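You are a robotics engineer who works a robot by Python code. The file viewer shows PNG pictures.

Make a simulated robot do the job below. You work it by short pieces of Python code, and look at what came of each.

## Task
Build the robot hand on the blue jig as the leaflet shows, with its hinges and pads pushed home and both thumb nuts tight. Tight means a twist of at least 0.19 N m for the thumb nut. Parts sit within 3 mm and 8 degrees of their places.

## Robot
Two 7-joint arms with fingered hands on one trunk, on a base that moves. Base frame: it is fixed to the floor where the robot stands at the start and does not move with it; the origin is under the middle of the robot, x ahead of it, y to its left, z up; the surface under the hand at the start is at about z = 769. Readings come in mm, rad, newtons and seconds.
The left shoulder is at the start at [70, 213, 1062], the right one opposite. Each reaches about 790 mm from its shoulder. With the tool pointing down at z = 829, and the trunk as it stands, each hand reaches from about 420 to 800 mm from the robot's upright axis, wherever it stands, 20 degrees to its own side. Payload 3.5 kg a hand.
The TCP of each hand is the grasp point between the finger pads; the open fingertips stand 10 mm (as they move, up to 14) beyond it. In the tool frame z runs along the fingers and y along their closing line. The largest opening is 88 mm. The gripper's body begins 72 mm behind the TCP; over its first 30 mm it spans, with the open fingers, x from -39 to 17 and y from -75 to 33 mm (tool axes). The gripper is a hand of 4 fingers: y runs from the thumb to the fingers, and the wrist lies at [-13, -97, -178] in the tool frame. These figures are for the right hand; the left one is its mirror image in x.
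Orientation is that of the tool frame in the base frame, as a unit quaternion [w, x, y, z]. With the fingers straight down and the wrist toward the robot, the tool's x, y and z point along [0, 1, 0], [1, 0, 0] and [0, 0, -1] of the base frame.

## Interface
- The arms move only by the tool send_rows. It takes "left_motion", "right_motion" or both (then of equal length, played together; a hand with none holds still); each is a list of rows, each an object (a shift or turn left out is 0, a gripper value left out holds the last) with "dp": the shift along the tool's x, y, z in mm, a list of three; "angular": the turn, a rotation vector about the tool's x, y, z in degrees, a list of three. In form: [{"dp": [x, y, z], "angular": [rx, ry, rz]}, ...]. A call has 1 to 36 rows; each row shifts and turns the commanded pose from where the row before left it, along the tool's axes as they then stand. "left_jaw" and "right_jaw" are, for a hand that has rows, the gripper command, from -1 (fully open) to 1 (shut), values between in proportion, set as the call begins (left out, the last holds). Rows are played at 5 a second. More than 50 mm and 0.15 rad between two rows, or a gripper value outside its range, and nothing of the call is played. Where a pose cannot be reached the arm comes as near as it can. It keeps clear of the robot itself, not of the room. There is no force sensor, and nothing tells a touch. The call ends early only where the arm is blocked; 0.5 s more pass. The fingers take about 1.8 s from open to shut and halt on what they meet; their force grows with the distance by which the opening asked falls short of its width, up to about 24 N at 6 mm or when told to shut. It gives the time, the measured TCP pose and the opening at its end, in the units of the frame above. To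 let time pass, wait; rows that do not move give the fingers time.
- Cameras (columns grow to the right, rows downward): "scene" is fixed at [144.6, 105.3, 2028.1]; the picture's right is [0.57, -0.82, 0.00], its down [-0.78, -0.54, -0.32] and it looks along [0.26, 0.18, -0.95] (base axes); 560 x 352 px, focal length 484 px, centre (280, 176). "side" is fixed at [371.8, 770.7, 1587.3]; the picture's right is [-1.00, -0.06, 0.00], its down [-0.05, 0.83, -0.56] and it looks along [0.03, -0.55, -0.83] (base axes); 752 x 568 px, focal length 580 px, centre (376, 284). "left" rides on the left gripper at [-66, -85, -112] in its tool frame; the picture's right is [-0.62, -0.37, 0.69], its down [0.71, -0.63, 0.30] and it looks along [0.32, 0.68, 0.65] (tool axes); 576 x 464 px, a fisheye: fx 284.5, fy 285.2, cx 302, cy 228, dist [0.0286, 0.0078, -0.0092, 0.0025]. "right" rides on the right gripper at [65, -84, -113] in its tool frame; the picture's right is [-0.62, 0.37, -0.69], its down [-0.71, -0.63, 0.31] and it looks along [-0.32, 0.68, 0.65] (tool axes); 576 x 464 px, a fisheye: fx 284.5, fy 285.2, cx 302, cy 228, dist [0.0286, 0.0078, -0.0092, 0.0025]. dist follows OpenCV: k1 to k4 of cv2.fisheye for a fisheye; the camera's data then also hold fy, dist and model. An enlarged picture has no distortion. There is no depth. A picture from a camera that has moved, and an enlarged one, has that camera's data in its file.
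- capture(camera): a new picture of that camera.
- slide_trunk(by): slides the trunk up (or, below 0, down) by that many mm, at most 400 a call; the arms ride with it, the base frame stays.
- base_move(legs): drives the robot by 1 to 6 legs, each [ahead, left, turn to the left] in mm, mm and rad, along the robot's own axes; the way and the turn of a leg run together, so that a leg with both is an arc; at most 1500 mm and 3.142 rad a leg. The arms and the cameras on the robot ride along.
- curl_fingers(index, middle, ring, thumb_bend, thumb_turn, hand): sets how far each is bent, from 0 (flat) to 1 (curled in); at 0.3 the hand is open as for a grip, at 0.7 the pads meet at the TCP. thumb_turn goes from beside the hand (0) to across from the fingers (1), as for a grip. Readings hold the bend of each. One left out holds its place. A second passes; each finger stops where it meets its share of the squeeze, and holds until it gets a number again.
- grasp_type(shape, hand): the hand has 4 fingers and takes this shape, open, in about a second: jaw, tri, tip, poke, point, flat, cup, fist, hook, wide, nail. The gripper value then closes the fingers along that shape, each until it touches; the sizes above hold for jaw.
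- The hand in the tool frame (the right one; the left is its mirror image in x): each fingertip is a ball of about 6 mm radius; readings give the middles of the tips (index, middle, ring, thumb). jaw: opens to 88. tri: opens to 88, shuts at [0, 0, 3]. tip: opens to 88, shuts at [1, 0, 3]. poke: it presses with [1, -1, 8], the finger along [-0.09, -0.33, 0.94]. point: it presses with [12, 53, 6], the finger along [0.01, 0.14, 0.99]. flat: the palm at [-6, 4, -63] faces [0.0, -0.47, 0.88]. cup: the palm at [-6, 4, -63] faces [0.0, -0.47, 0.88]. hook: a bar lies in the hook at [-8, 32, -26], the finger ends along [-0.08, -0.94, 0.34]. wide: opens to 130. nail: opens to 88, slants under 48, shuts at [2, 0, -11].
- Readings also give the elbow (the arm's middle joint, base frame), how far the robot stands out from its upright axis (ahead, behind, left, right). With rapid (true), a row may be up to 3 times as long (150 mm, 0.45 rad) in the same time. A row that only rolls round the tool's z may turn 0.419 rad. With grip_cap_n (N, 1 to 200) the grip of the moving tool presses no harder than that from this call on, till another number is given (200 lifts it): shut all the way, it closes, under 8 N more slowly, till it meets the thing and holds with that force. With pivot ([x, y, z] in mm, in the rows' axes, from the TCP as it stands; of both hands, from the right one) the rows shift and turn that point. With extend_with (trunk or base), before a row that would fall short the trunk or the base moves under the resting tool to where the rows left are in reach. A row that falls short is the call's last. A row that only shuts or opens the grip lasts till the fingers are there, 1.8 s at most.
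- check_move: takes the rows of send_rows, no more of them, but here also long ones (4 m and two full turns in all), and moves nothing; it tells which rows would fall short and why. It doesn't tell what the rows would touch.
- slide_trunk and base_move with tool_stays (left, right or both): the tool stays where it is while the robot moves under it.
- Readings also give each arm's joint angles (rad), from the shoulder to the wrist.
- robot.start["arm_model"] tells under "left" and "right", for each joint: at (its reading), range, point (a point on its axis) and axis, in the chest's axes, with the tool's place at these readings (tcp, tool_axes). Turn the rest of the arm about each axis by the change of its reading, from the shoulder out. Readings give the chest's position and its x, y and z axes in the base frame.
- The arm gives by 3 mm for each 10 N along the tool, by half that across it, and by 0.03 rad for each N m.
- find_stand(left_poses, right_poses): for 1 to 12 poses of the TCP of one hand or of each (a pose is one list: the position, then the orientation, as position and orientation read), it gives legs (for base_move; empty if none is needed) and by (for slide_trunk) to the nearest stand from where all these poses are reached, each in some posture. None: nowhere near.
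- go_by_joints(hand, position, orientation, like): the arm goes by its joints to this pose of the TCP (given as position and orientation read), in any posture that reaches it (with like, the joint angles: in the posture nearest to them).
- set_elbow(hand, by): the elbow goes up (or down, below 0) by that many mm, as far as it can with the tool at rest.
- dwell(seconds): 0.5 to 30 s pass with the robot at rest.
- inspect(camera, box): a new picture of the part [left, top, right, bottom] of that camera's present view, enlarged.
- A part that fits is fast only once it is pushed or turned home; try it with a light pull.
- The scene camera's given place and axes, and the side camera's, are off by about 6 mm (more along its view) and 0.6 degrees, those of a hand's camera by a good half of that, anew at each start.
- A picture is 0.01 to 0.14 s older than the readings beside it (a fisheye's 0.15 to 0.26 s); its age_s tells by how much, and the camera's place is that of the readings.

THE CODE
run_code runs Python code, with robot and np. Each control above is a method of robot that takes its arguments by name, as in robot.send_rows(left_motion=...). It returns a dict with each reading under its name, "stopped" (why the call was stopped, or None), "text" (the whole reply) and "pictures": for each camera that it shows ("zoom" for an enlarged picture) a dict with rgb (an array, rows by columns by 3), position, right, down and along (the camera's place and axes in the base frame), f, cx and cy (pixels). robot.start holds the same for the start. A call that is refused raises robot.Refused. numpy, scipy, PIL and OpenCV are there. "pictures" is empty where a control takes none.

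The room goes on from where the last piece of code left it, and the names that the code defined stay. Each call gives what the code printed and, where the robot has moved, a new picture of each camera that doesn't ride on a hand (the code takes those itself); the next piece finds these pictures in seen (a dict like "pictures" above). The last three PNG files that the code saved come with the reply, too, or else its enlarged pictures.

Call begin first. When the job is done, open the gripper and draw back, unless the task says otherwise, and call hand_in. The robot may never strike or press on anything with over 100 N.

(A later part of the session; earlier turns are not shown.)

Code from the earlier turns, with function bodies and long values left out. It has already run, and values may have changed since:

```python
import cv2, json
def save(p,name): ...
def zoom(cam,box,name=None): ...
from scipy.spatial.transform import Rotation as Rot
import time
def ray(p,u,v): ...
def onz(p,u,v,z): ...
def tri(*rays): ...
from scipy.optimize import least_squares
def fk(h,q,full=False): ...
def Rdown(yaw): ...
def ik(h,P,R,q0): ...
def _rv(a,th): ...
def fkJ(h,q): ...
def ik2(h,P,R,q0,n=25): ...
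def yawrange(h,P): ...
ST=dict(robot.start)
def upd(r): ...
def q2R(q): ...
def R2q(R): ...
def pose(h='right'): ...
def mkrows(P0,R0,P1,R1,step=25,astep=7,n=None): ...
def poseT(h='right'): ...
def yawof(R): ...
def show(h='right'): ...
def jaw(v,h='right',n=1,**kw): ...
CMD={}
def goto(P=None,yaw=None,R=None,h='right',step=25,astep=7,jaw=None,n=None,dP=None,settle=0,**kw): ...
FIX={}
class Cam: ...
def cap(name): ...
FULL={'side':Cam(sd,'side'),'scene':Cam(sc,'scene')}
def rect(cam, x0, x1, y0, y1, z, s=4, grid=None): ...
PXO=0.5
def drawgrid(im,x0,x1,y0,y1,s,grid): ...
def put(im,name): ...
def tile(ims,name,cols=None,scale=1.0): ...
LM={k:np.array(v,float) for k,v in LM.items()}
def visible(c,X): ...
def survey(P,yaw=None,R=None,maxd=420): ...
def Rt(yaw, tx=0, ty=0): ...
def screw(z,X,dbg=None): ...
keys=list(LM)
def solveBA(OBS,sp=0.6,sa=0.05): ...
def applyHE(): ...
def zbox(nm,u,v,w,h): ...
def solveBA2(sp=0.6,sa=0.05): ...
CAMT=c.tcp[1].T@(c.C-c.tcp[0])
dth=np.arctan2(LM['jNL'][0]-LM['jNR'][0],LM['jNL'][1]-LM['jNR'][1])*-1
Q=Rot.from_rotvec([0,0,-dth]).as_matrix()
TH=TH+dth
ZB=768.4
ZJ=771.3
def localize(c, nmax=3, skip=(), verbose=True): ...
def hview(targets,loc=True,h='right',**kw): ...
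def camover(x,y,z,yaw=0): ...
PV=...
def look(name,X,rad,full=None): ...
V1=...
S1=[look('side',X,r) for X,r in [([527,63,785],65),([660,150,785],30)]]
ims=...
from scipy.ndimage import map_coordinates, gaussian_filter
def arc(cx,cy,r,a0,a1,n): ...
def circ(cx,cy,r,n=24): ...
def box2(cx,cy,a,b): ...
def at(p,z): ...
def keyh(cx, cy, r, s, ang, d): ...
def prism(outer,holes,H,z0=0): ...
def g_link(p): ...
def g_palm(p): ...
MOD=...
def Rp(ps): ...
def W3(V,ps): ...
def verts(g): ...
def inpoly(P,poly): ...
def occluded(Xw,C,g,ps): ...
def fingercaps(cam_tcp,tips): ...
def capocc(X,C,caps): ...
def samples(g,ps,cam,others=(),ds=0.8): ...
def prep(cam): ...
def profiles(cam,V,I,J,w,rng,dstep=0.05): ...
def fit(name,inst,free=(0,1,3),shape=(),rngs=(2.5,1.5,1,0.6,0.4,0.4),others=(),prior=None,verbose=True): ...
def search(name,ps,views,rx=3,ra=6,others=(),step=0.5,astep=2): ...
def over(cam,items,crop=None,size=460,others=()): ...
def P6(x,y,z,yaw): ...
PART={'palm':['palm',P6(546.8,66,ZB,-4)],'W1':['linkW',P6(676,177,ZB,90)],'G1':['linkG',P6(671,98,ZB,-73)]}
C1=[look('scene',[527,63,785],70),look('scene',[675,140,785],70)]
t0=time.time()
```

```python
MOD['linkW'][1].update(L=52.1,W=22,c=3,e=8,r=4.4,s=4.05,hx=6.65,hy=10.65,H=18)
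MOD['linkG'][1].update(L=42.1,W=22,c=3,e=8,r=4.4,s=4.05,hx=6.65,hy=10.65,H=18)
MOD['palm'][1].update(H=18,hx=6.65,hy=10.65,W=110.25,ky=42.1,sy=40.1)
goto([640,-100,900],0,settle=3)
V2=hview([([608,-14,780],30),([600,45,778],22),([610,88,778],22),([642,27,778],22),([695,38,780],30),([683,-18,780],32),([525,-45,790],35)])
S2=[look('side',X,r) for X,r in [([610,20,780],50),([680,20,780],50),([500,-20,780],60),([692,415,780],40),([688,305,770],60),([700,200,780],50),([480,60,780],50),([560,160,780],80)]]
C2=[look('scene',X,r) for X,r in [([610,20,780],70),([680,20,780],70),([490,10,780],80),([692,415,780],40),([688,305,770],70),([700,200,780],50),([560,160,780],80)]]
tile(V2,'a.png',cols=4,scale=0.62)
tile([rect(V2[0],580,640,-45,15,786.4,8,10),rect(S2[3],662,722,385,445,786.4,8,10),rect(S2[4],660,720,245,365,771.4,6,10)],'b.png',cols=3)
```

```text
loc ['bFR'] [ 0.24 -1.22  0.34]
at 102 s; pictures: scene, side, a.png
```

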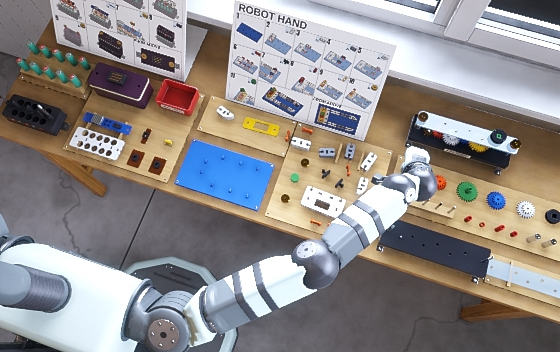

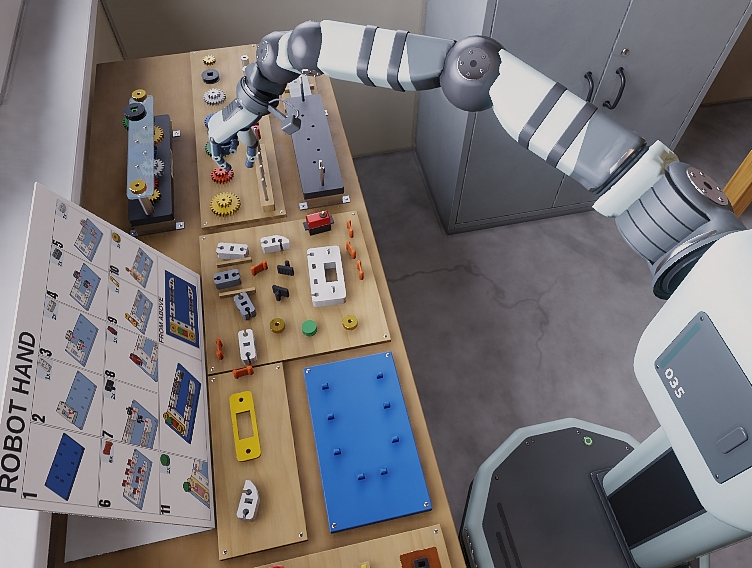

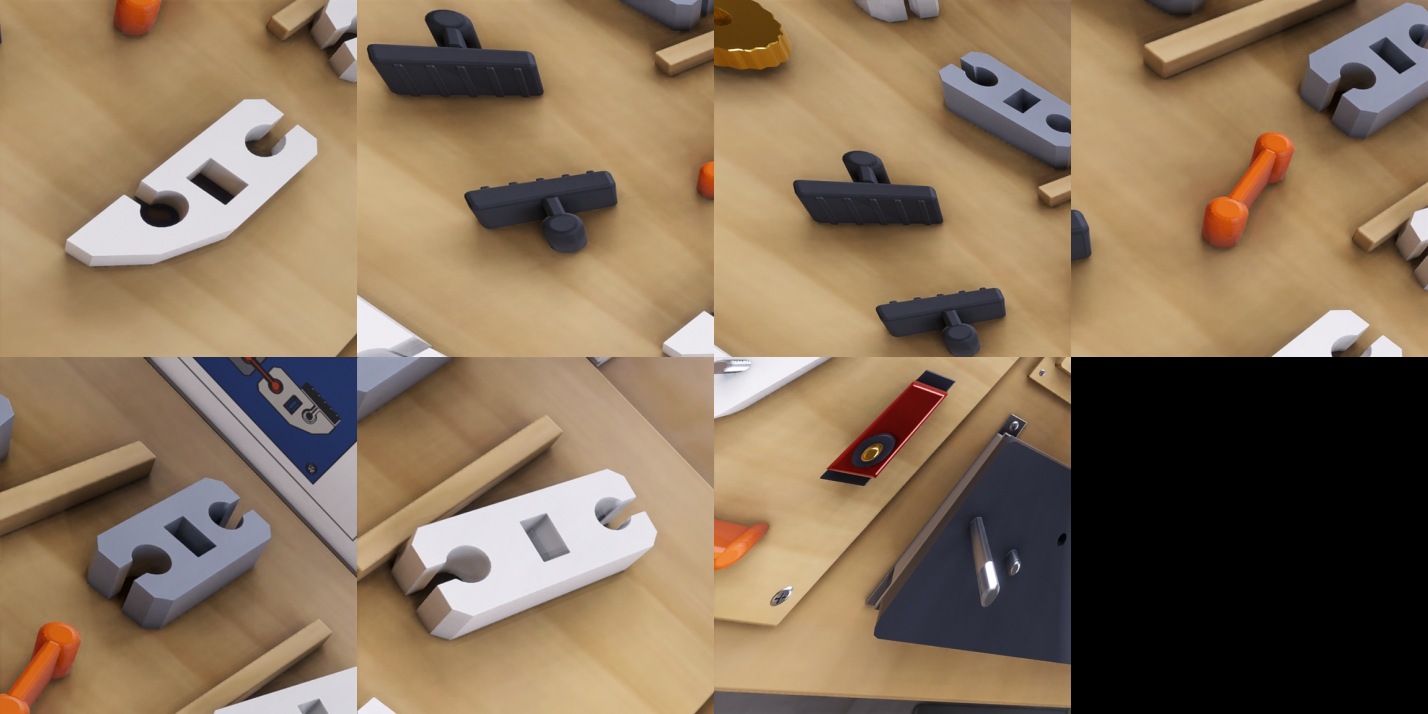

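View /workdir/runs/start0/b.png

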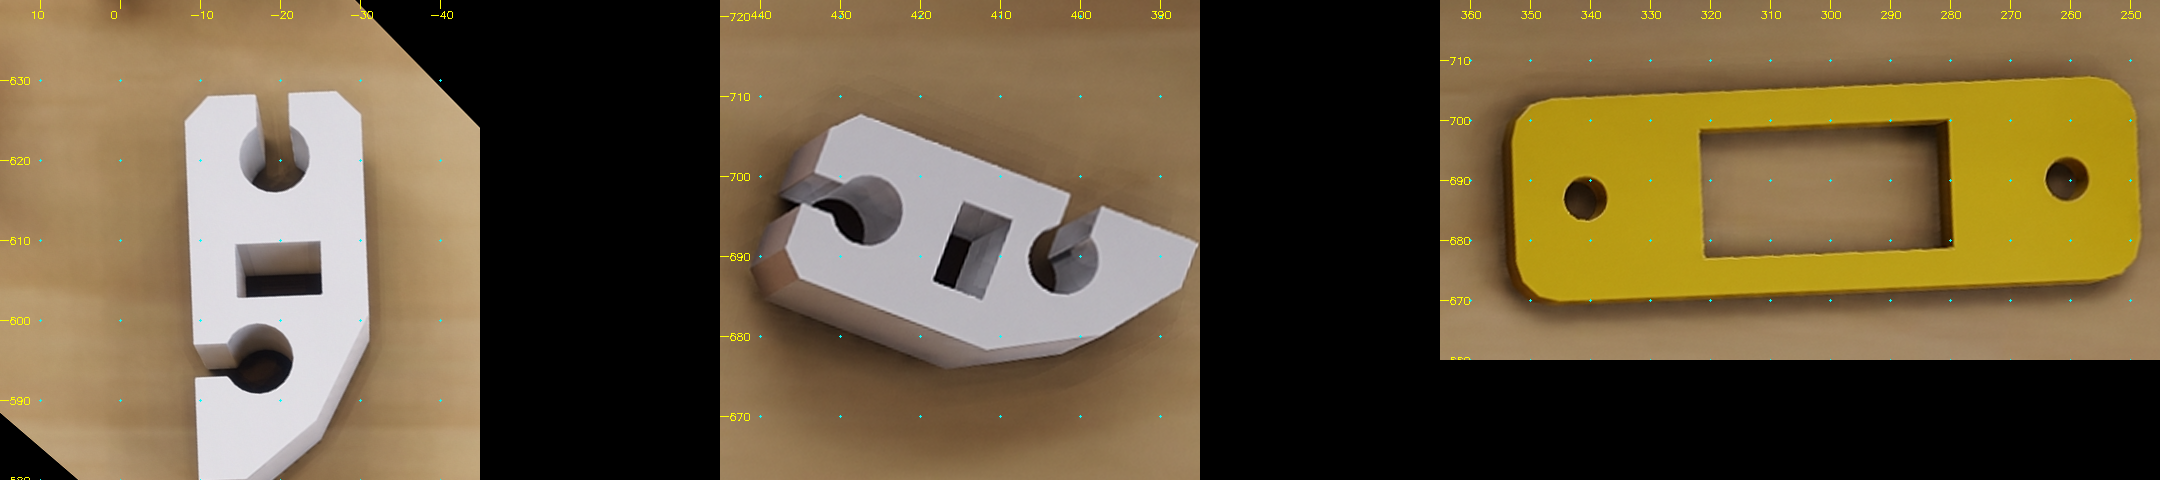

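```python
def g_tip(p):
    W,c=p['W']/2,3
    o=np.vstack([[p['xe'],p['ye']],[p['xe'],W],keyh(p['px'],p['py'],4.4,4.05,90,W-p['py']),[p['x0']+c,W],[p['x0'],W-c],keyh(p['x0']+8,0,4.4,4.05,180,8),[p['x0'],-W+c],[p['x0']+c,-W],[p['xa'],-W],[p['xb'],p['yb']]])
    o[:,1]*=p['m'];return prism(o,[box2(0,0,6.65,10.65)],18)
def cyl(cx,cy,r,z0,z1,c0=0,c1=0,n=24):
    return np.vstack([at(circ(cx,cy,r-c0,n),z0),at(circ(cx,cy,r,n),z0+c0+1e-3),at(circ(cx,cy,r,n),z1-c1-1e-3),at(circ(cx,cy,r-c1,n),z1)])
def bx(cx,cy,a,b,z0,z1,c=0):
    if c==0: return np.vstack([at(box2(cx,cy,a,b),z0),at(box2(cx,cy,a,b),z1)])
    return np.vstack([bx(cx,cy,a-2*c,b-2*c,z0,z1),bx(cx,cy,a,b-2*c,z0+c,z1-c),bx(cx,cy,a-2*c,b,z0+c,z1-c)])
def g_hinge(p):
    return {'hulls':[cyl(s*p['a'],0,p['r'],0,p['H'],p['c0'],p['c1']) for s in(1,-1)]+[bx(0,0,2*p['a'],p['t'],p['w0'],p['w1'],0.6)],
            'solids':[(circ(s*p['a'],0,p['r']),[],0,p['H']) for s in(1,-1)]+[(box2(0,0,2*p['a'],p['t']),[],0,p['H'])]}
def g_pad(p): # origin at the pin, x toward the plate
    xm=(p['x0']+p['x1'])/2
    return {'hulls':[cyl(0,0,p['r'],0,p['H'],1.2,1.2),bx(5,0,10,3,0,p['w1'],0.6),bx(xm,0,p['x1']-p['x0'],p['L'],0,p['Hp'],p['c'])],
            'solids':[(circ(0,0,p['r']),[],0,p['H']),(box2(xm,0,p['x1']-p['x0'],p['L']),[],0,p['H'])]}
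def g_plate(p):
    L,W,r=p['L']/2,p['W']/2,p['cr']
    o=np.vstack([arc(W-r,-L+r,r,-90,0,4),arc(W-r,L-r,r,0,90,4),arc(-W+r,L-r,r,90,180,4),arc(-W+r,-L+r,r,180,270,4)])
    return prism(o,[box2(0,0,p['ww'],p['wl']),circ(0,p['sy'],p['r']),circ(0,-p['sy'],p['r'])],p['H'])
def g_nut(p): 
    g=prism(circ(0,0,p['R'],36),[circ(0,0,p['r'])],p['H']);return g
def g_spool(p):
    return {'loops':[at(circ(0,0,p['R'],36),p['H'])],'hulls':[],'solids':[(circ(0,0,p['R']),[],0,p['H'])]}
def g_servo(p): # x toward the shaft end
    return {'hulls':[bx(0,0,p['L'],p['W'],0,p['f0']),bx(0,0,p['FL'],p['FW'],p['f0'],p['f1']),bx(0,0,p['L'],p['W'],p['f1'],p['H'],p['c']),cyl(p['sx'],0,p['sr'],p['H'],p['sh'],0,0.6,12)],
            'loops':[at(circ(p['sx'],0,p['br']),p['bh']),at(box2(0,0,p['L'],p['W']),p['f1'])],
            'solids':[(box2(0,0,p['L'],p['W']),[],p['f1']+.3,p['H']),(circ(p['sx'],0,p['sr']),[],p['H'],p['sh'])]}
tp=dict(W=22,x0=-22,xe=26,ye=5.5,px=11.3,py=3,xa=6,xb=19,yb=-5)
MOD['tipA']=[g_tip,dict(tp,m=1)];MOD['tipB']=[g_tip,dict(tp,m=-1)]
MOD['hinge']=[g_hinge,dict(a=11,r=4,H=18,c0=1.2,c1=1.2,t=3.2,w0=0,w1=18)]
MOD['pad']=[g_pad,dict(r=4,H=18,w1=18,x0=8.5,x1=13.5,L=28,Hp=18,c=1)]
MOD['plate']=[g_plate,dict(L=104,W=34,cr=7,ww=21,wl=41,sy=40.1,r=3.5,H=3)]
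MOD['nut']=[g_nut,dict(R=12,r=3.2,H=9)];MOD['spool']=[g_spool,dict(R=12,H=10)]
MOD['servo']=[g_servo,dict(L=40,W=20,FL=54,FW=20,f0=18,f1=20.5,H=36,c=1,sx=10,sr=2.8,sh=43,br=6.5,bh=38)]
PART.update({'tA':['tipA',P6(690.7,413.4,ZB,-111)],'tB':['tipB',P6(606.5,-19.8,ZB,181.5)],'G2':['linkG',P6(694,42,ZB,0)],'W2':['linkW',P6(680,-16,ZB,-15)],'plate':['plate',P6(688.6,300.6,ZB,2.5)]})
VW={'tA':[S2[3],C2[3]],'tB':[V2[0],S2[0],C2[0]],'G2':[V2[4],S2[1],C2[1]],'W2':[V2[5],S2[1],C2[1]],'plate':[S2[4],C2[4]]}
for k,vs in VW.items():
    nm,ps=PART[k];search(nm,ps,vs,5,6);fit(nm,[[ps,vs]])
for k in('tB','tA'): fit(PART[k][0],[[PART[k][1],VW[k]]],shape=list(tp),rngs=(1.5,1,.6,.4,.4))
fit('plate',[[PART['plate'][1],VW['plate']]],shape=list(MOD['plate'][1]),rngs=(1.5,1,.6,.4,.4))
tile([over(VW[k][0],[PART[k]],size=300) for k in VW],'a.png',cols=5)
tile([rect(S2[0],580,660,10,110,786.4,5,10),rect(S2[5],660,730,150,240,786.4,5,10),rect(S2[6],450,500,-30,100,786.4,5,10),rect(S2[2],490,560,-80,-10,804,5,10),rect(S2[7],485,645,130,190,778,3,10)],'c.png',cols=3)
```

```text
tipA [[690.68, 413.52, 768.4, -110.87, 0.0, 0.0]] [('side', 317, 270), ('scene', 317, 115)]
tipB [[606.35, -19.85, 768.4, 182.21, 0.0, 0.0]] [('right', 317, 271), ('side', 317, 280), ('scene', 317, 170)]
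linkG [[692.58, 40.36, 768.4, 3.63, 0.0, 0.0]] [('right', 308, 306), ('side', 308, 177), ('scene', 308, 272)]
linkW [[679.17, -17.19, 768.4, -17.14, 0.0, 0.0]] [('right', 334, 322), ('side', 334, 293), ('scene', 334, 181)]
plate [[688.54, 300.64, 768.4, 2.32, 0.0, 0.0]] [('side', 546, 406), ('scene', 546, 170)]
tipB [[606.31, -19.87, 768.4, 182.29, 0.0, 0.0]] [('right', 320, 308), ('side', 320, 302), ('scene', 320, 202)]
{'W': 22.08, 'x0': -22.04, 'xe': 25.97, 'ye': 5.07, 'px': 11.03, 'py': 3.02, 'xa': 5.52, 'xb': 16.06, 'yb': -7.76}
tipA [[690.67, 413.43, 768.4, -110.89, 0.0, 0.0]] [('side', 317, 307), ('scene', 317, 168)]
{'W': 21.89, 'x0': -22.07, 'xe': 25.56, 'ye': 4.44, 'px': 11.02, 'py': 3.01, 'xa': 6.04, 'xb': 19.07, 'yb': -3.98}
plate [[688.26, 301.3, 768.4, 2.32, 0.0, 0.0]] [('side', 552, 546), ('scene', 552, 370)]
{'L': 104.05, 'W': 33.86, 'cr': 6.99, 'ww': 21.46, 'wl': 41.48, 'sy': 40.08, 'r': 3.6, 'H': 4.58}
at 102 s; pictures: a.png, c.png
```

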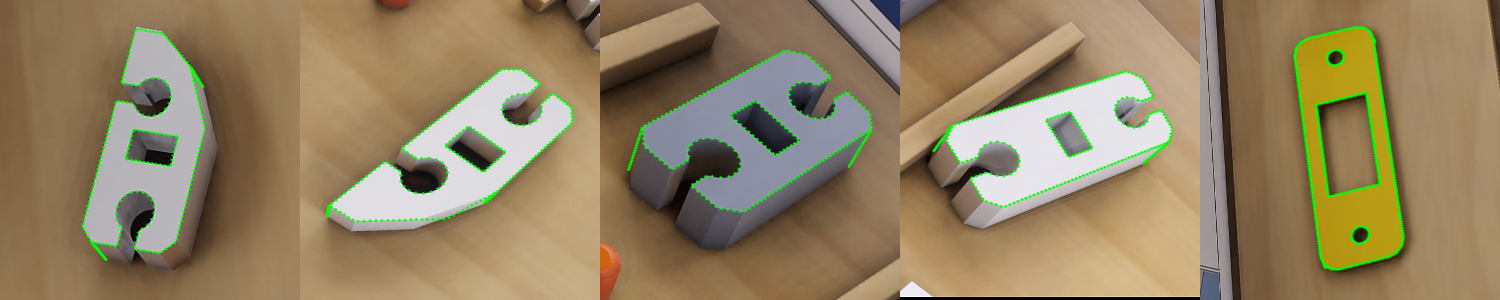

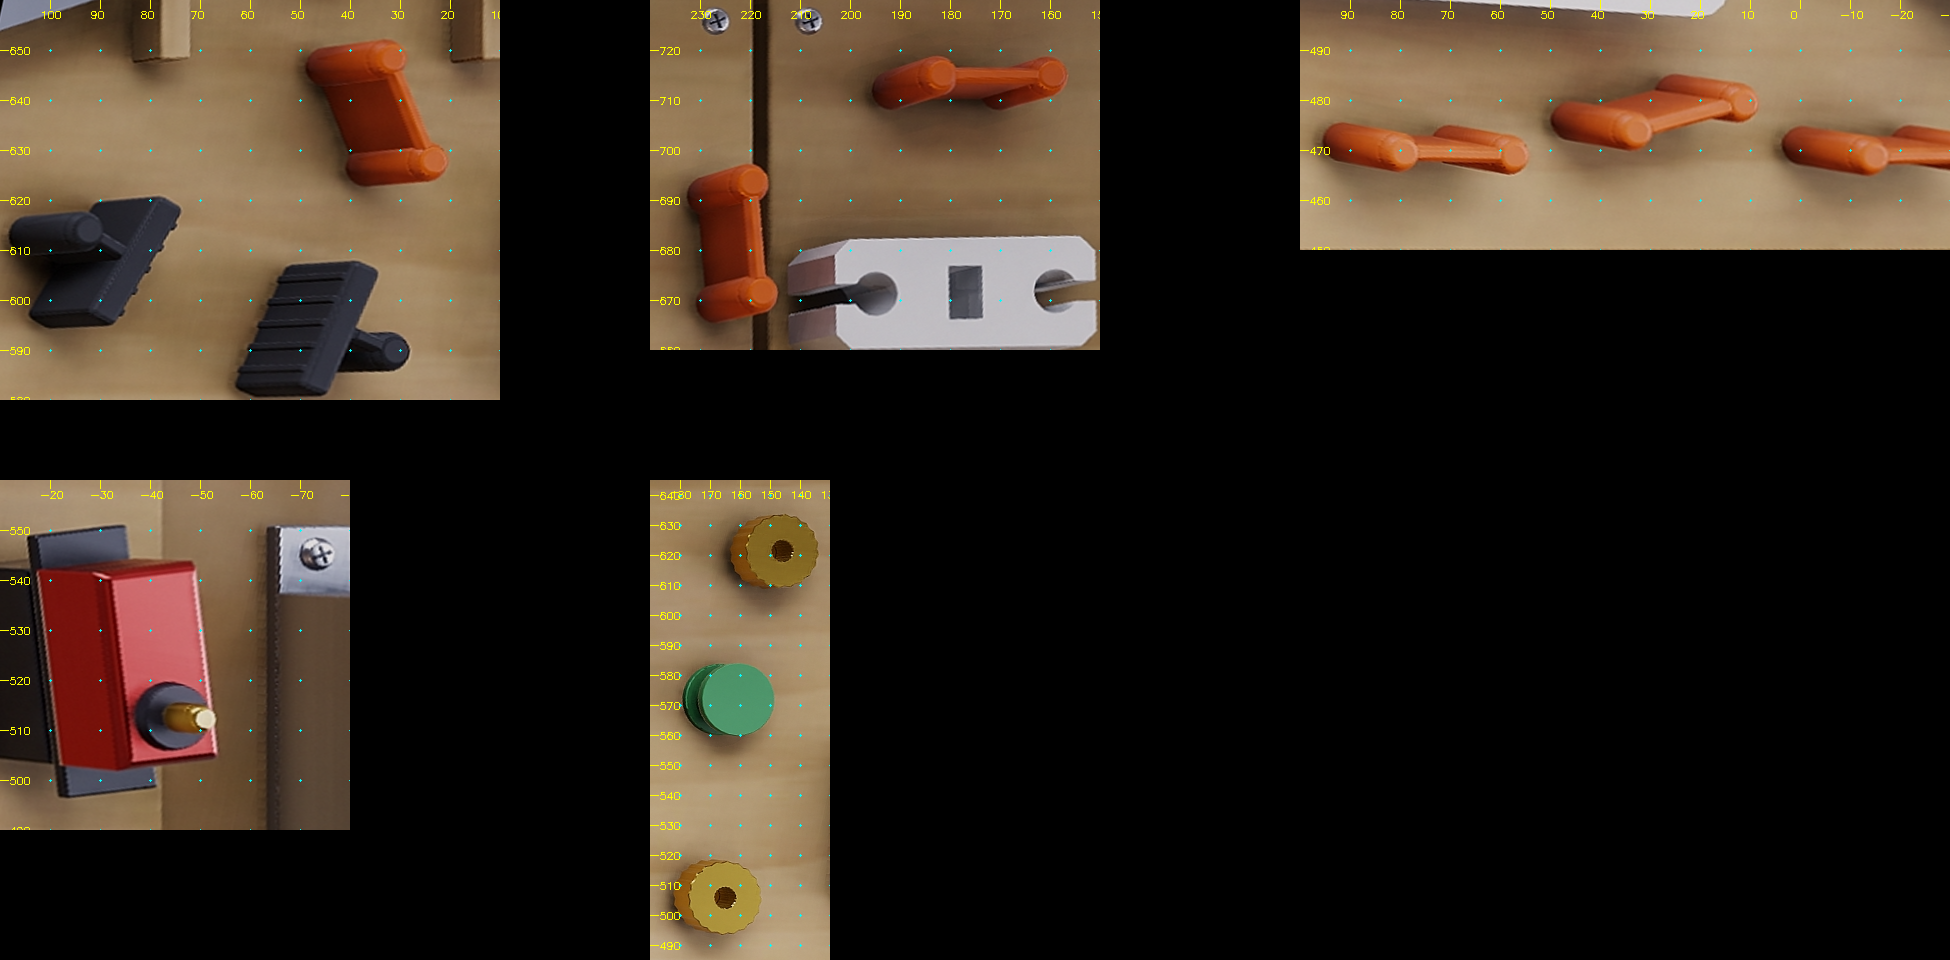

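```python
for k in('tipA','tipB'): MOD[k][1].update(W=22,x0=-22.05,xe=26,ye=5,px=11.02,py=3,xa=6,xb=18,yb=-5)
PART.update({'h1':['hinge',P6(469.5,67.5,ZB,88)],'h2':['hinge',P6(476.7,22.3,ZB,104)],'h3':['hinge',P6(468.6,-25,ZB,90)],'h4':['hinge',P6(638,27.5,ZB,21)],'h5':['hinge',P6(715,171,ZB,90)],'h6':['hinge',P6(682.5,219,ZB,6)],
 'p1':['pad',P6(613.5,93,ZB,-118)],'p2':['pad',P6(589.5,31.5,ZB,64)],'servo':['servo',P6(523.5,-41,ZB,186)],'n1':['nut',P6(621.5,146,ZB,0)],'n2':['nut',P6(506,165,ZB,0)],'spool':['spool',P6(572,161,ZB,0)]})
VW.update({'h1':[S2[6],C2[2]],'h2':[S2[6],C2[2]],'h3':[S2[2],C2[2]],'h4':[V2[3],S2[0],S2[1],C2[0]],'h5':[V1[1],S2[5],C2[5]],'h6':[V1[1],S2[5],C2[5]],'p1':[V2[2],S2[0],C2[0]],'p2':[V2[1],S2[0],C2[0]],'servo':[V2[6],S2[2],C2[2]],'n1':[V1[3],S2[7],C2[6]],'n2':[S2[7],C2[6]],'spool':[V1[4],S2[7],C2[6]]})
for k in ['h1','h2','h3','h4','h5','h6','p1','p2','servo']:
    nm,ps=PART[k];search(nm,ps,VW[k],2,6);fit(nm,[[ps,VW[k]]],verbose=False)
fit('hinge',[[PART[k][1],VW[k]] for k in('h4','h5','h6','h1')],shape=list(MOD['hinge'][1]),rngs=(1.5,1,.6,.4,.4))
fit('pad',[[PART[k][1],VW[k]] for k in('p1','p2')],shape=list(MOD['pad'][1]),rngs=(1.5,1,1,.6,.4,.4))
fit('servo',[[PART[k][1],VW[k]] for k in('servo',)],shape=list(MOD['servo'][1]),rngs=(2,1.5,1,1,.6,.4,.4))
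fit('nut',[[PART[k][1],VW[k]] for k in('n1','n2')],free=(0,1),shape=list(MOD['nut'][1]),rngs=(2,1.5,1,1,.6,.4,.4))
fit('spool',[[PART[k][1],VW[k]] for k in('spool',)],free=(0,1),shape=list(MOD['spool'][1]),rngs=(2,1.5,1,1,.6,.4,.4))
tile([over(VW[k][i],[PART[k]],size=330) for k,i in [('h4',0),('h6',0),('p1',0),('p2',0),('p1',1),('p2',1),('servo',0),('servo',1),('n1',0),('n1',1),('spool',0),('spool',1)]],'a.png',cols=4)
```

```text
hinge [[637.87, 29.02, 768.4, 21.74, 0.0, 0.0], [714.64, 171.76, 768.4, 89.75, 0.0, 0.0], [682.14, 219.66, 768.4, 4.65, 0.0, 0.0], [469.24, 69.71, 768.4, 88.76, 0.0, 0.0]] [('right', 141, 20), ('side', 157, 60), ('side', 157, 64), ('scene', 141, 68), ('right', 170, 94), ('side', 177, 64), ('scene', 134, 55), ('right', 172, 61), ('side', 188, 86), ('scene', 141, 36), ('side', 177, 48), ('scene', 138, 56)]
{'a': 11.04, 'r': 3.31, 'H': 13.42, 'c0': 0.92, 'c1': -6.14, 't': 3.03, 'w0': 0.75, 'w1': 19.89}
pad [[613.47, 93.72, 768.4, -120.85, 0.0, 0.0], [589.61, 32.61, 768.4, 66.66, 0.0, 0.0]] [('right', 164, 154), ('side', 158, 101), ('scene', 167, 140), ('right', 181, 171), ('side', 157, 133), ('scene', 167, 120)]
{'r': 3.98, 'H': 19.43, 'w1': 19.71, 'x0': 8.5, 'x1': 14.4, 'L': 27.92, 'Hp': 20.14, 'c': 1.07}
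servo [[522.69, -42.27, 768.4, 186.83, 0.0, 0.0]] [('right', 320, 282), ('side', 377, 288), ('scene', 352, 56)]
{'L': 39.95, 'W': 19.95, 'FL': 53.89, 'FW': 18.44, 'f0': 18.22, 'f1': 20.41, 'H': 34.69, 'c': 0.02, 'sx': 10.04, 'sr': 2.8, 'sh': 43.0, 'br': 6.98, 'bh': 36.08}
nut [[620.93, 148.71, 768.4, 0.0, 0.0, 0.0], [506.04, 167.86, 768.4, 0.0, 0.0, 0.0]] [('right', 168, 111), ('side', 168, 118), ('scene', 168, 106), ('side', 168, 117), ('scene', 168, 113)]
{'R': 11.78, 'r': 3.63, 'H': 14.44}
spool [[571.7, 162.1, 768.4, 0.0, 0.0, 0.0]] [('right', 108, 108), ('side', 108, 83), ('scene', 108, 101)]
{'R': 12.03, 'H': 12.13}
at 102 s; pictures: a.png
```

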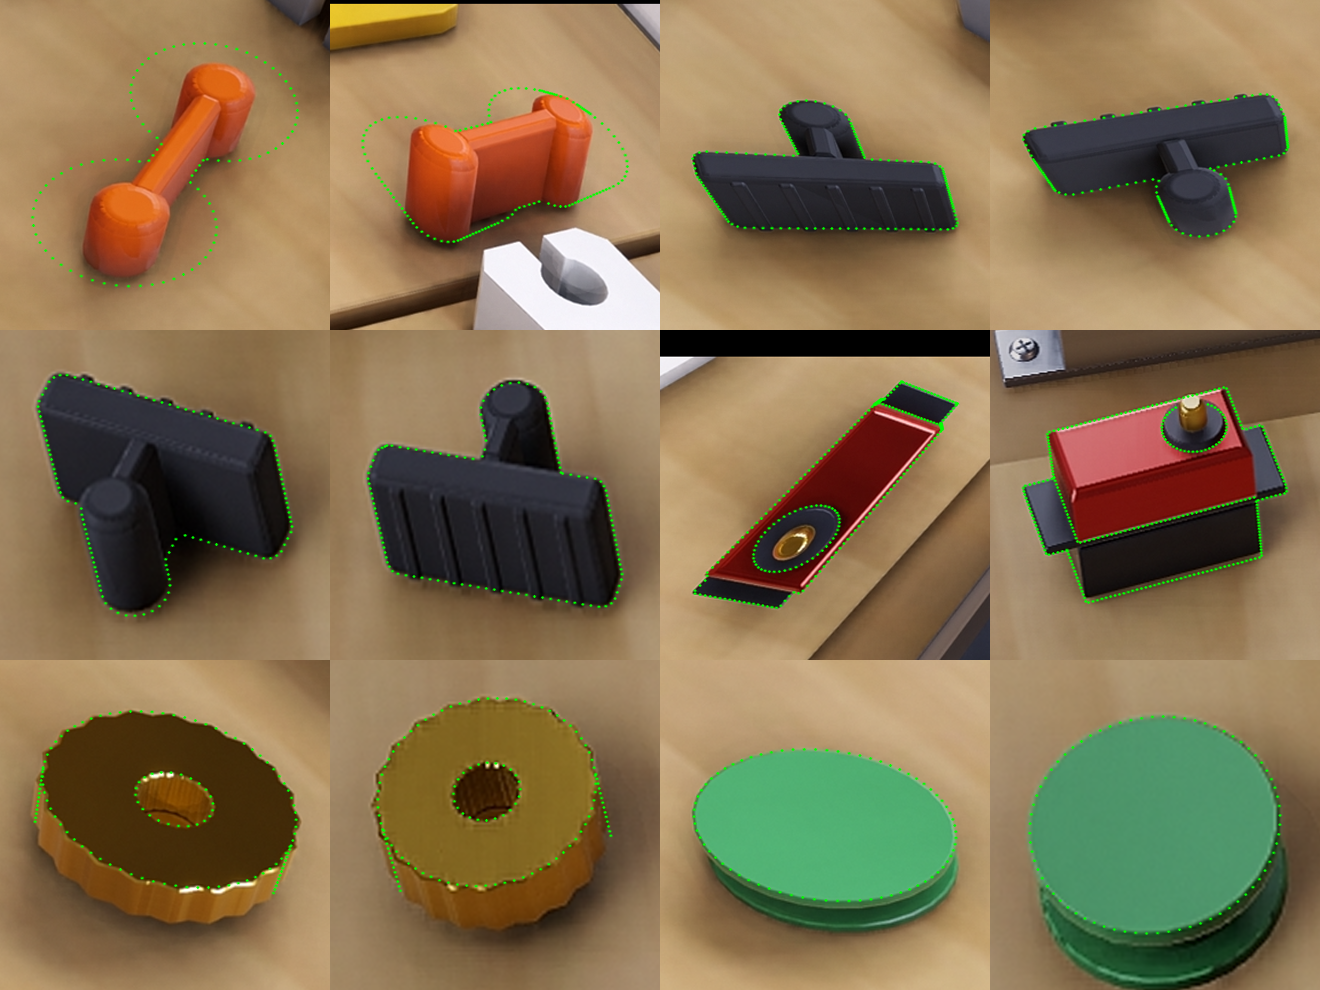

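```python
MOD['hinge'][1].update(a=11,r=4,H=20,c0=1.3,c1=1.3,t=3.1,w0=0,w1=20);MOD['pad'][1].update(H=20,w1=20,Hp=20,r=4)
for k in ['h1','h2','h3','h4','h5','h6']:
    nm,ps=PART[k];search(nm,ps,VW[k],2,4);fit(nm,[[ps,VW[k]]],verbose=False)
fit('hinge',[[PART[k][1],VW[k]] for k in('h4','h5','h6','h1')],shape=['a','r','H','t','w1'],rngs=(.8,.6,.4,.4))
def g_peg(p):
    a,b,c,h1,h2=p['a'],p['b'],p['c'],p['h1'],p['h2']
    return {'loops':[at(box2(0,0,a,b),h1),at(box2(0,0,a-2*c,b-2*c),h2)],'hulls':[np.vstack([bx(0,0,a,b,0,h1),at(box2(0,0,a-2*c,b-2*c),h2)])],'solids':[(box2(0,0,a-.3,b-.3),[],0,h1-.3),(box2(0,0,a-2*c,b-2*c),[],0,h2-.3)]}
MOD['peg']=[g_peg,dict(a=6,b=10,c=1.8,h1=6,h2=9)]
XC=521.9
PEG={'pF':P6(XC+16,412,ZJ,90),'pN':P6(XC-16,412,ZJ,90)}
for i,y in enumerate((371,318,269)):
    PEG['F%d'%i]=P6(XC+42.1,y,ZJ,90);PEG['N%d'%i]=P6(XC-42.1,y,ZJ,90)
goto([560,100,930],0);goto([540,250,850],0,settle=3)
ks=['F0','F1','F2','N1','N2','pF']
JV=dict(zip(ks,hview([(PEG[k][:3]+[0,0,4],12) for k in ks])))
JS=[look('side',[520,400,775],60),look('side',[520,300,775],60)]
goto([600,330,850],60,settle=3)
ks=list(PEG)
JV2=dict(zip(ks,hview([(PEG[k][:3]+[0,0,4],12) for k in ks])))
def pv(k): return [v for v in [JV.get(k),JV2.get(k)]+JS if v is not None]
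for k in PEG: search('peg',PEG[k],pv(k),3,0)
fit('peg',[[PEG[k],pv(k)] for k in PEG],free=(0,1),shape=list(MOD['peg'][1]),rngs=(1.2,1,.8,.6,.4,.4))
tile([over(v,[('peg',PEG[k])],size=220) for k in('F0','F2','N2','pF') for v in (JV[k],JV2[k],JS[0 if k in('F0','pF') else 1])]+[over(VW[k][0],[PART[k]],size=220) for k in ['h1','h2','h3','h4','h5','h6']],'a.png',cols=6)
```

```text
hinge [[637.87, 29.12, 768.4, 21.95, 0.0, 0.0], [714.72, 171.88, 768.4, 89.73, 0.0, 0.0], [682.16, 219.79, 768.4, 4.82, 0.0, 0.0], [469.36, 69.79, 768.4, 88.65, 0.0, 0.0]] [('right', 148, 138), ('side', 122, 84), ('side', 122, 85), ('scene', 141, 123), ('right', 126, 87), ('side', 135, 124), ('scene', 120, 87), ('right', 126, 90), ('side', 120, 85), ('scene', 147, 128), ('side', 134, 119), ('scene', 120, 106)]
{'a': 11.02, 'r': 3.95, 'H': 20.06, 't': 2.95, 'w1': 20.04}
loc ['jNR', 'bNL', 'sNL'] [-1.4   1.42 -0.26]
loc ['jFR', 'sNR', 'jNL'] [ 0.02  0.5  -0.18]
peg [[537.8, 411.15, 771.3, 90.0, 0.0, 0.0], [505.87, 411.15, 771.3, 90.0, 0.0, 0.0], [563.86, 370.16, 771.3, 90.0, 0.0, 0.0], [479.74, 372.99, 771.3, 90.0, 0.0, 0.0], [563.85, 317.15, 771.3, 90.0, 0.0, 0.0], [479.74, 317.12, 771.3, 90.0, 0.0, 0.0], [563.79, 268.06, 771.3, 90.0, 0.0, 0.0], [479.8, 267.99, 771.3, 90.0, 0.0, 0.0]] [('right', 118, 105), ('right', 118, 101), ('side', 118, 101), ('right', 118, 104), ('side', 118, 108), ('right', 118, 101), ('right', 118, 101), ('side', 118, 107), ('right', 118, 46), ('side', 118, 56), ('side', 118, 47), ('right', 118, 85), ('right', 118, 105), ('side', 6, 2), ('side', 118, 91), ('right', 118, 85), ('right', 118, 96), ('side', 118, 83), ('right', 118, 94), ('right', 118, 107), ('side', 118, 106), ('right', 118, 106), ('right', 118, 53), ('side', 118, 83)]
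{'a': 5.76, 'b': 9.92, 'c': 1.91, 'h1': 9.09, 'h2': 11.52}
at 109 s; pictures: scene, side, a.png
```

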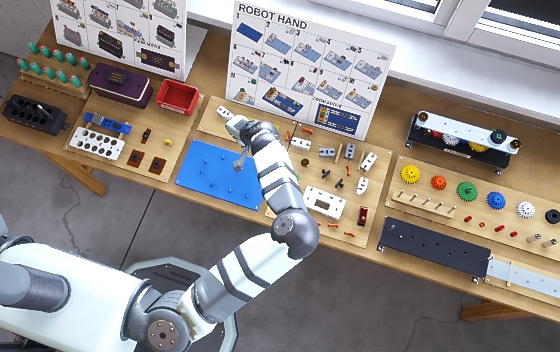

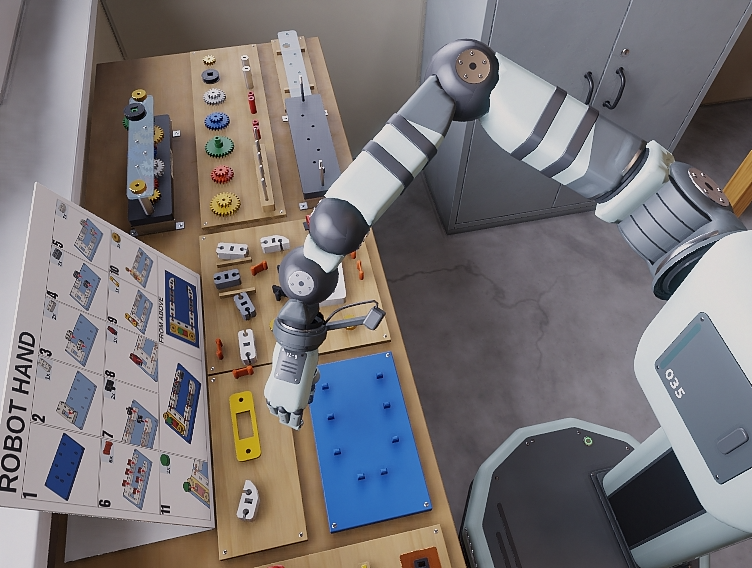

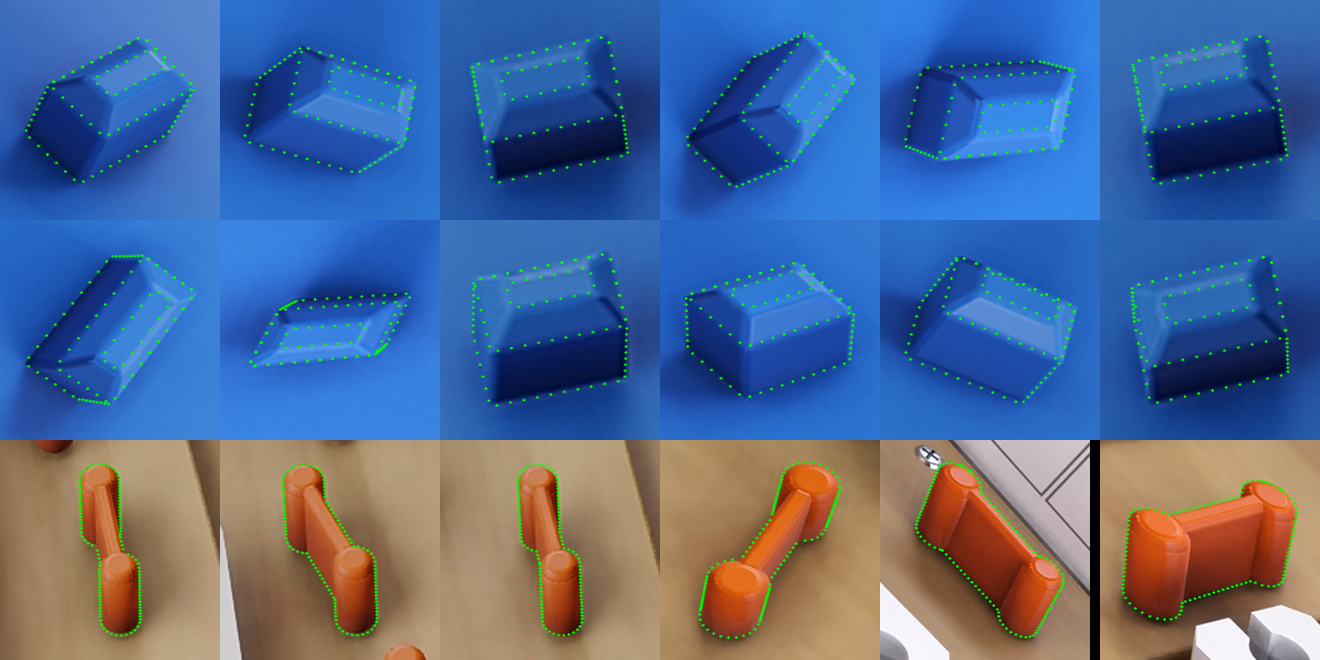

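```python
XC=521.82
for k,v in {'pF':(XC+16,411.15),'pN':(XC-16,411.15),'F0':(XC+42.05,370.15),'N0':(XC-42.05,370.15),'F1':(XC+42.05,317.13),'N1':(XC-42.05,317.13),'F2':(XC+42.05,268.03),'N2':(XC-42.05,268.03)}.items(): PEG[k][:2]=v
def G(name): return MOD[name][0](MOD[name][1])
def union(items):
    g={'loops':[],'hulls':[],'solids':[]}
    for nm,ps in items:
        a=G(nm);g['loops']+=[W3(l,ps) for l in a.get('loops',[])]
        if not a.get('hullvert'): g['hulls']+=[W3(l,ps) for l in a.get('hulls',[])]
        for o,hs,z0,z1 in a.get('solids',[]): g['solids'].append((W3(at(o,z1),ps)[:,:2],[W3(at(h,z1),ps)[:,:2] for h in hs],z0+ps[2],z1+ps[2]))
    return g
def setcaps(z,tcp=None,h='right'):
    z.caps=fingercaps(tcp or poseT(h),ST[h+'_fingertips']);return z
def locate(cams,items,others=(),verbose=True,rngs=(2,1.2,.7,.4,.3)):
    g=union(items);MOD['_u']=[lambda p:g,{}];ps=np.zeros(6)
    q=fit('_u',[[ps,cams]],free=(0,1,2),rngs=rngs,others=[(G(n),p) for n,p in others],prior=[.15,.15,.15,0,0,0],verbose=False)
    for c in cams: c.C=c.C-ps[:3];c.tcp=(c.tcp[0]-ps[:3],c.tcp[1]);c.caps=[(a-ps[:3],b-ps[:3],r) for a,b,r in c.caps]
    if verbose: print('locate',-ps[:3],[(a[1],a[2]) for a in q],'TCP',cams[0].tcp[0],'yaw %.2f'%yawof(cams[0].tcp[1]),'tcp-cmd',cams[0].tcp[0]-CMD[cams[0].name][0])
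    return cams[0].tcp
def hlook(targets,h='right'):
    c=cap(h);return [setcaps(look(h,X,r,c)) for X,r in targets]
def gapcmd(g): return float(np.clip((43.5-g)/43.5,-1,1))
def shape(s,gap=None,h='right'):
    upd(robot.grasp_type(shape=s,hand=h))
    if gap is not None: jaw(gapcmd(gap),h)
def check(way,h='right'):
    P0,R0=CMD[h];rows=[]
    for P,y in way:
        R=Rdown(y) if np.isscalar(y) else y;P=np.array(P,float);rows+=mkrows(P0,R0,P,R,150,40);P0,R0=P,R
    t=robot.check_move(**{h+'_motion':rows})['text'];print(t.split('\n')[0] if t.startswith('every') else t);return t.startswith('every')
ps=PART['palm'][1];gp=W3(np.array([[-19,0,13.]]),ps)[0];gy=ps[3]+180;print(gp,gy)
if check([([560,250,880],100),([gp[0],gp[1],880],gy),(gp,gy),([gp[0],gp[1],860],gy),([XC,430,860],90),([XC,430,784],90)]):
    goto([560,250,880],100);shape('tri',66);goto([gp[0],gp[1],880],gy);goto([gp[0],gp[1],805],settle=3);show();print(ST['right_fingertips'],ST['right_joint angles'])
    Z=hlook([(gp,60)]);tcp=locate(Z,[PART['palm']])
    s=look('side',gp,60)
    tile([over(Z[0],[PART['palm']],size=560),s],'a.png')
```

```text
[527.7   67.61 781.4 ] 176.26111101859743
every row is in reach
T [526.55  66.39 803.2 ] yaw 176.38 tilt [0.19 0.13] gap 67.4 t 117.4
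[[7.8, 39.2, 3.3], [-7.3, 39.4, 2.9], [-22.1, -5.5, -47.0], [-0.2, -39.9, 2.3]] [1.857, 0.365, -0.346, 0.838, -0.843, -1.614, -2.744]
locate [ 0.84 -0.66 -0.58] [(522, 486)] TCP [527.38  65.74 802.62] yaw 176.38 tcp-cmd [-0.32 -1.87 -2.38]
at 117 s; pictures: scene, side, a.png
```

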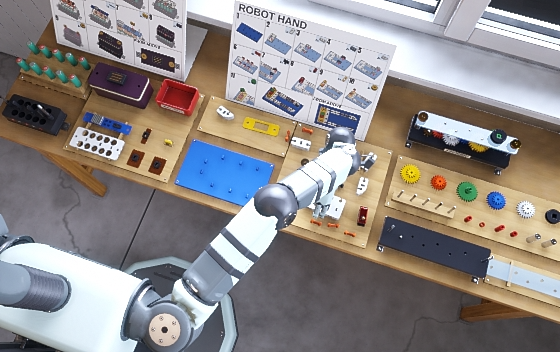

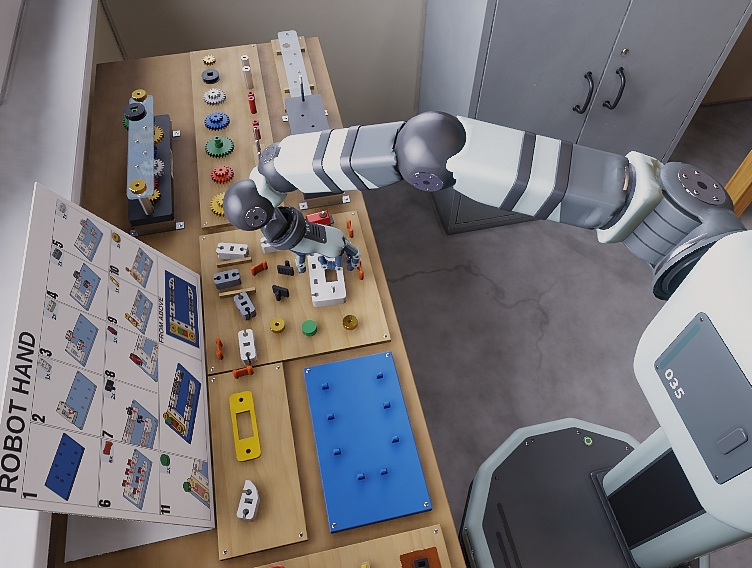

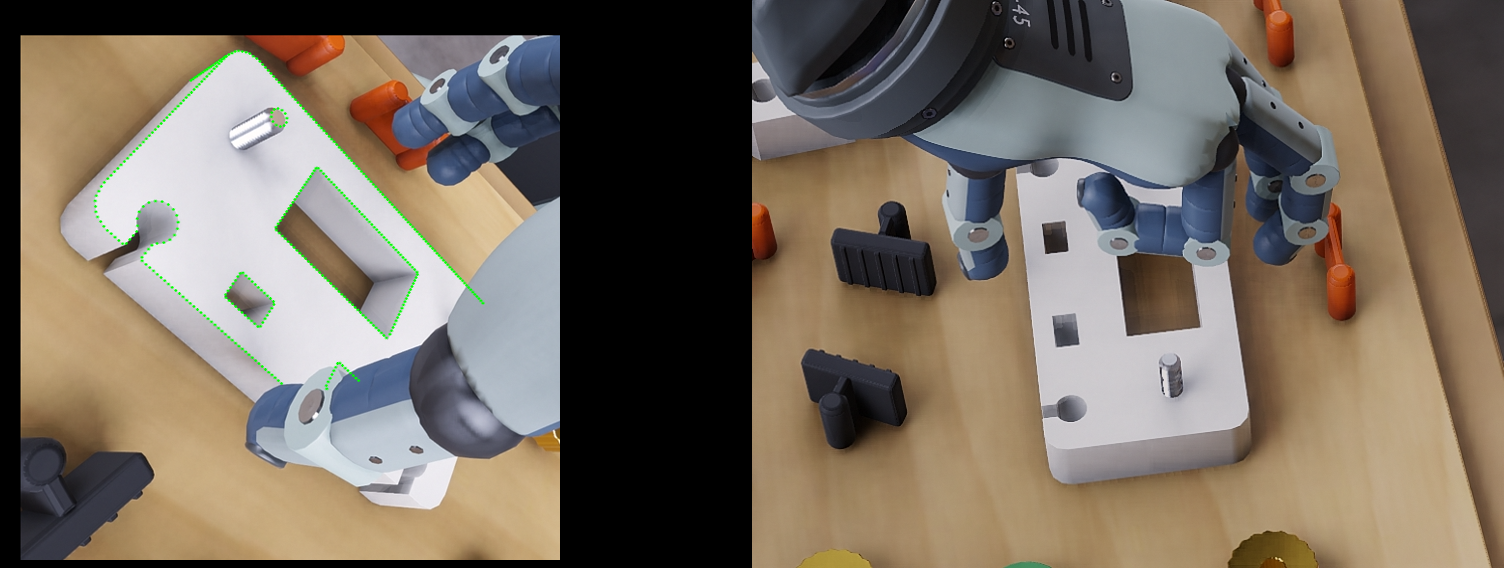

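```python
def servo_to(P,tcp,**kw):
    return goto(dP=np.array(P)-tcp[0],settle=3,**kw)
servo_to(gp,tcp,step=8)
Z=hlook([(gp,60)]);tcp=locate(Z,[PART['palm']])
if np.linalg.norm(tcp[0]-gp)>1: servo_to(gp,tcp)
r=jaw(1,n=1);r=upd(robot.dwell(seconds=0.5));print(r['right_finger_gap'],r['right_fingertips'])
def held(key,extra=(),rad=None,h='right',free=(0,1,2,3,4,5),guess=None,use_side=True,sr=0,verbose=True,rngs=(2,1.5,1,.6,.4,.3),pr=0.05):
    """fit the held part in the hand camera alone: returns its pose in the tool frame"""
    nm,ps=PART[key]
    if guess is not None: ps[:]=guess
    c=W3(verts(G(nm)),ps);X=(c.min(0)+c.max(0))/2;rad=rad or np.linalg.norm(c.max(0)-c.min(0))/2+3
    Z=hlook([(X,rad)],h)
    if sr: search(nm,ps,Z,sr,6)
    fit(nm,[[ps,Z]],free=free,rngs=rngs,prior=[pr,pr,pr,.02,.1,.1],verbose=verbose)
    P,R=Z[0].tcp;INH[key]=(R.T@(ps[:3]-P),R.T@Rp(ps))
    if verbose: print('in hand',INH[key][0],'yaw rel %.2f'%(ps[3]-yawof(R)))
    return Z
INH={}
def R2ps(P,R):
    z=R[:,2];ax=np.cross([0,0,1],z);s=np.linalg.norm(ax);rv=ax/max(s,1e-12)*np.arctan2(s,z[2]);Rz=Rot.from_rotvec(-rv).as_matrix()@R
    return np.r_[P,np.degrees(np.arctan2(Rz[1,0],Rz[0,0])),np.degrees(rv[:2])]
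def predict(key,tcp=None,h='right'):
    P,R=tcp or poseT(h);return R2ps(P+R@INH[key][0],R@INH[key][1])
Z0=held('palm')
goto(dP=[0,0,25],step=8,settle=3)
Z1=held('palm',guess=predict('palm'));print(ST['right_finger_gap'])
tile([over(Z0[0],[PART['palm']]),over(Z1[0],[PART['palm']]),over(look('side',PART['palm'][1][:3],70),[PART['palm']])],'a.png')
```

```text
locate [-0.07  0.49 -0.03] [(500, 462)] TCP [526.68  69.01 782.87] yaw 176.22 tcp-cmd [-1.35 -0.46 -0.91]
44.3 [[6.9, 30.3, 2.5], [-6.7, 29.9, 3.2], [-21.0, -6.3, -53.0], [-0.1, -32.0, 3.1]]
palm [[547.41, 67.46, 769.06, -2.95, 0.06, -0.03]] [('right', 485, 448)]
in hand [ -0.69 -19.91  12.39] yaw rel -179.32
palm [[548.45, 66.99, 792.4, -3.0, -0.35, -0.2]] [('right', 480, 439)]
in hand [ -0.62 -19.3   13.15] yaw rel -179.22
43.8
at 124 s; pictures: scene, side, a.png
```

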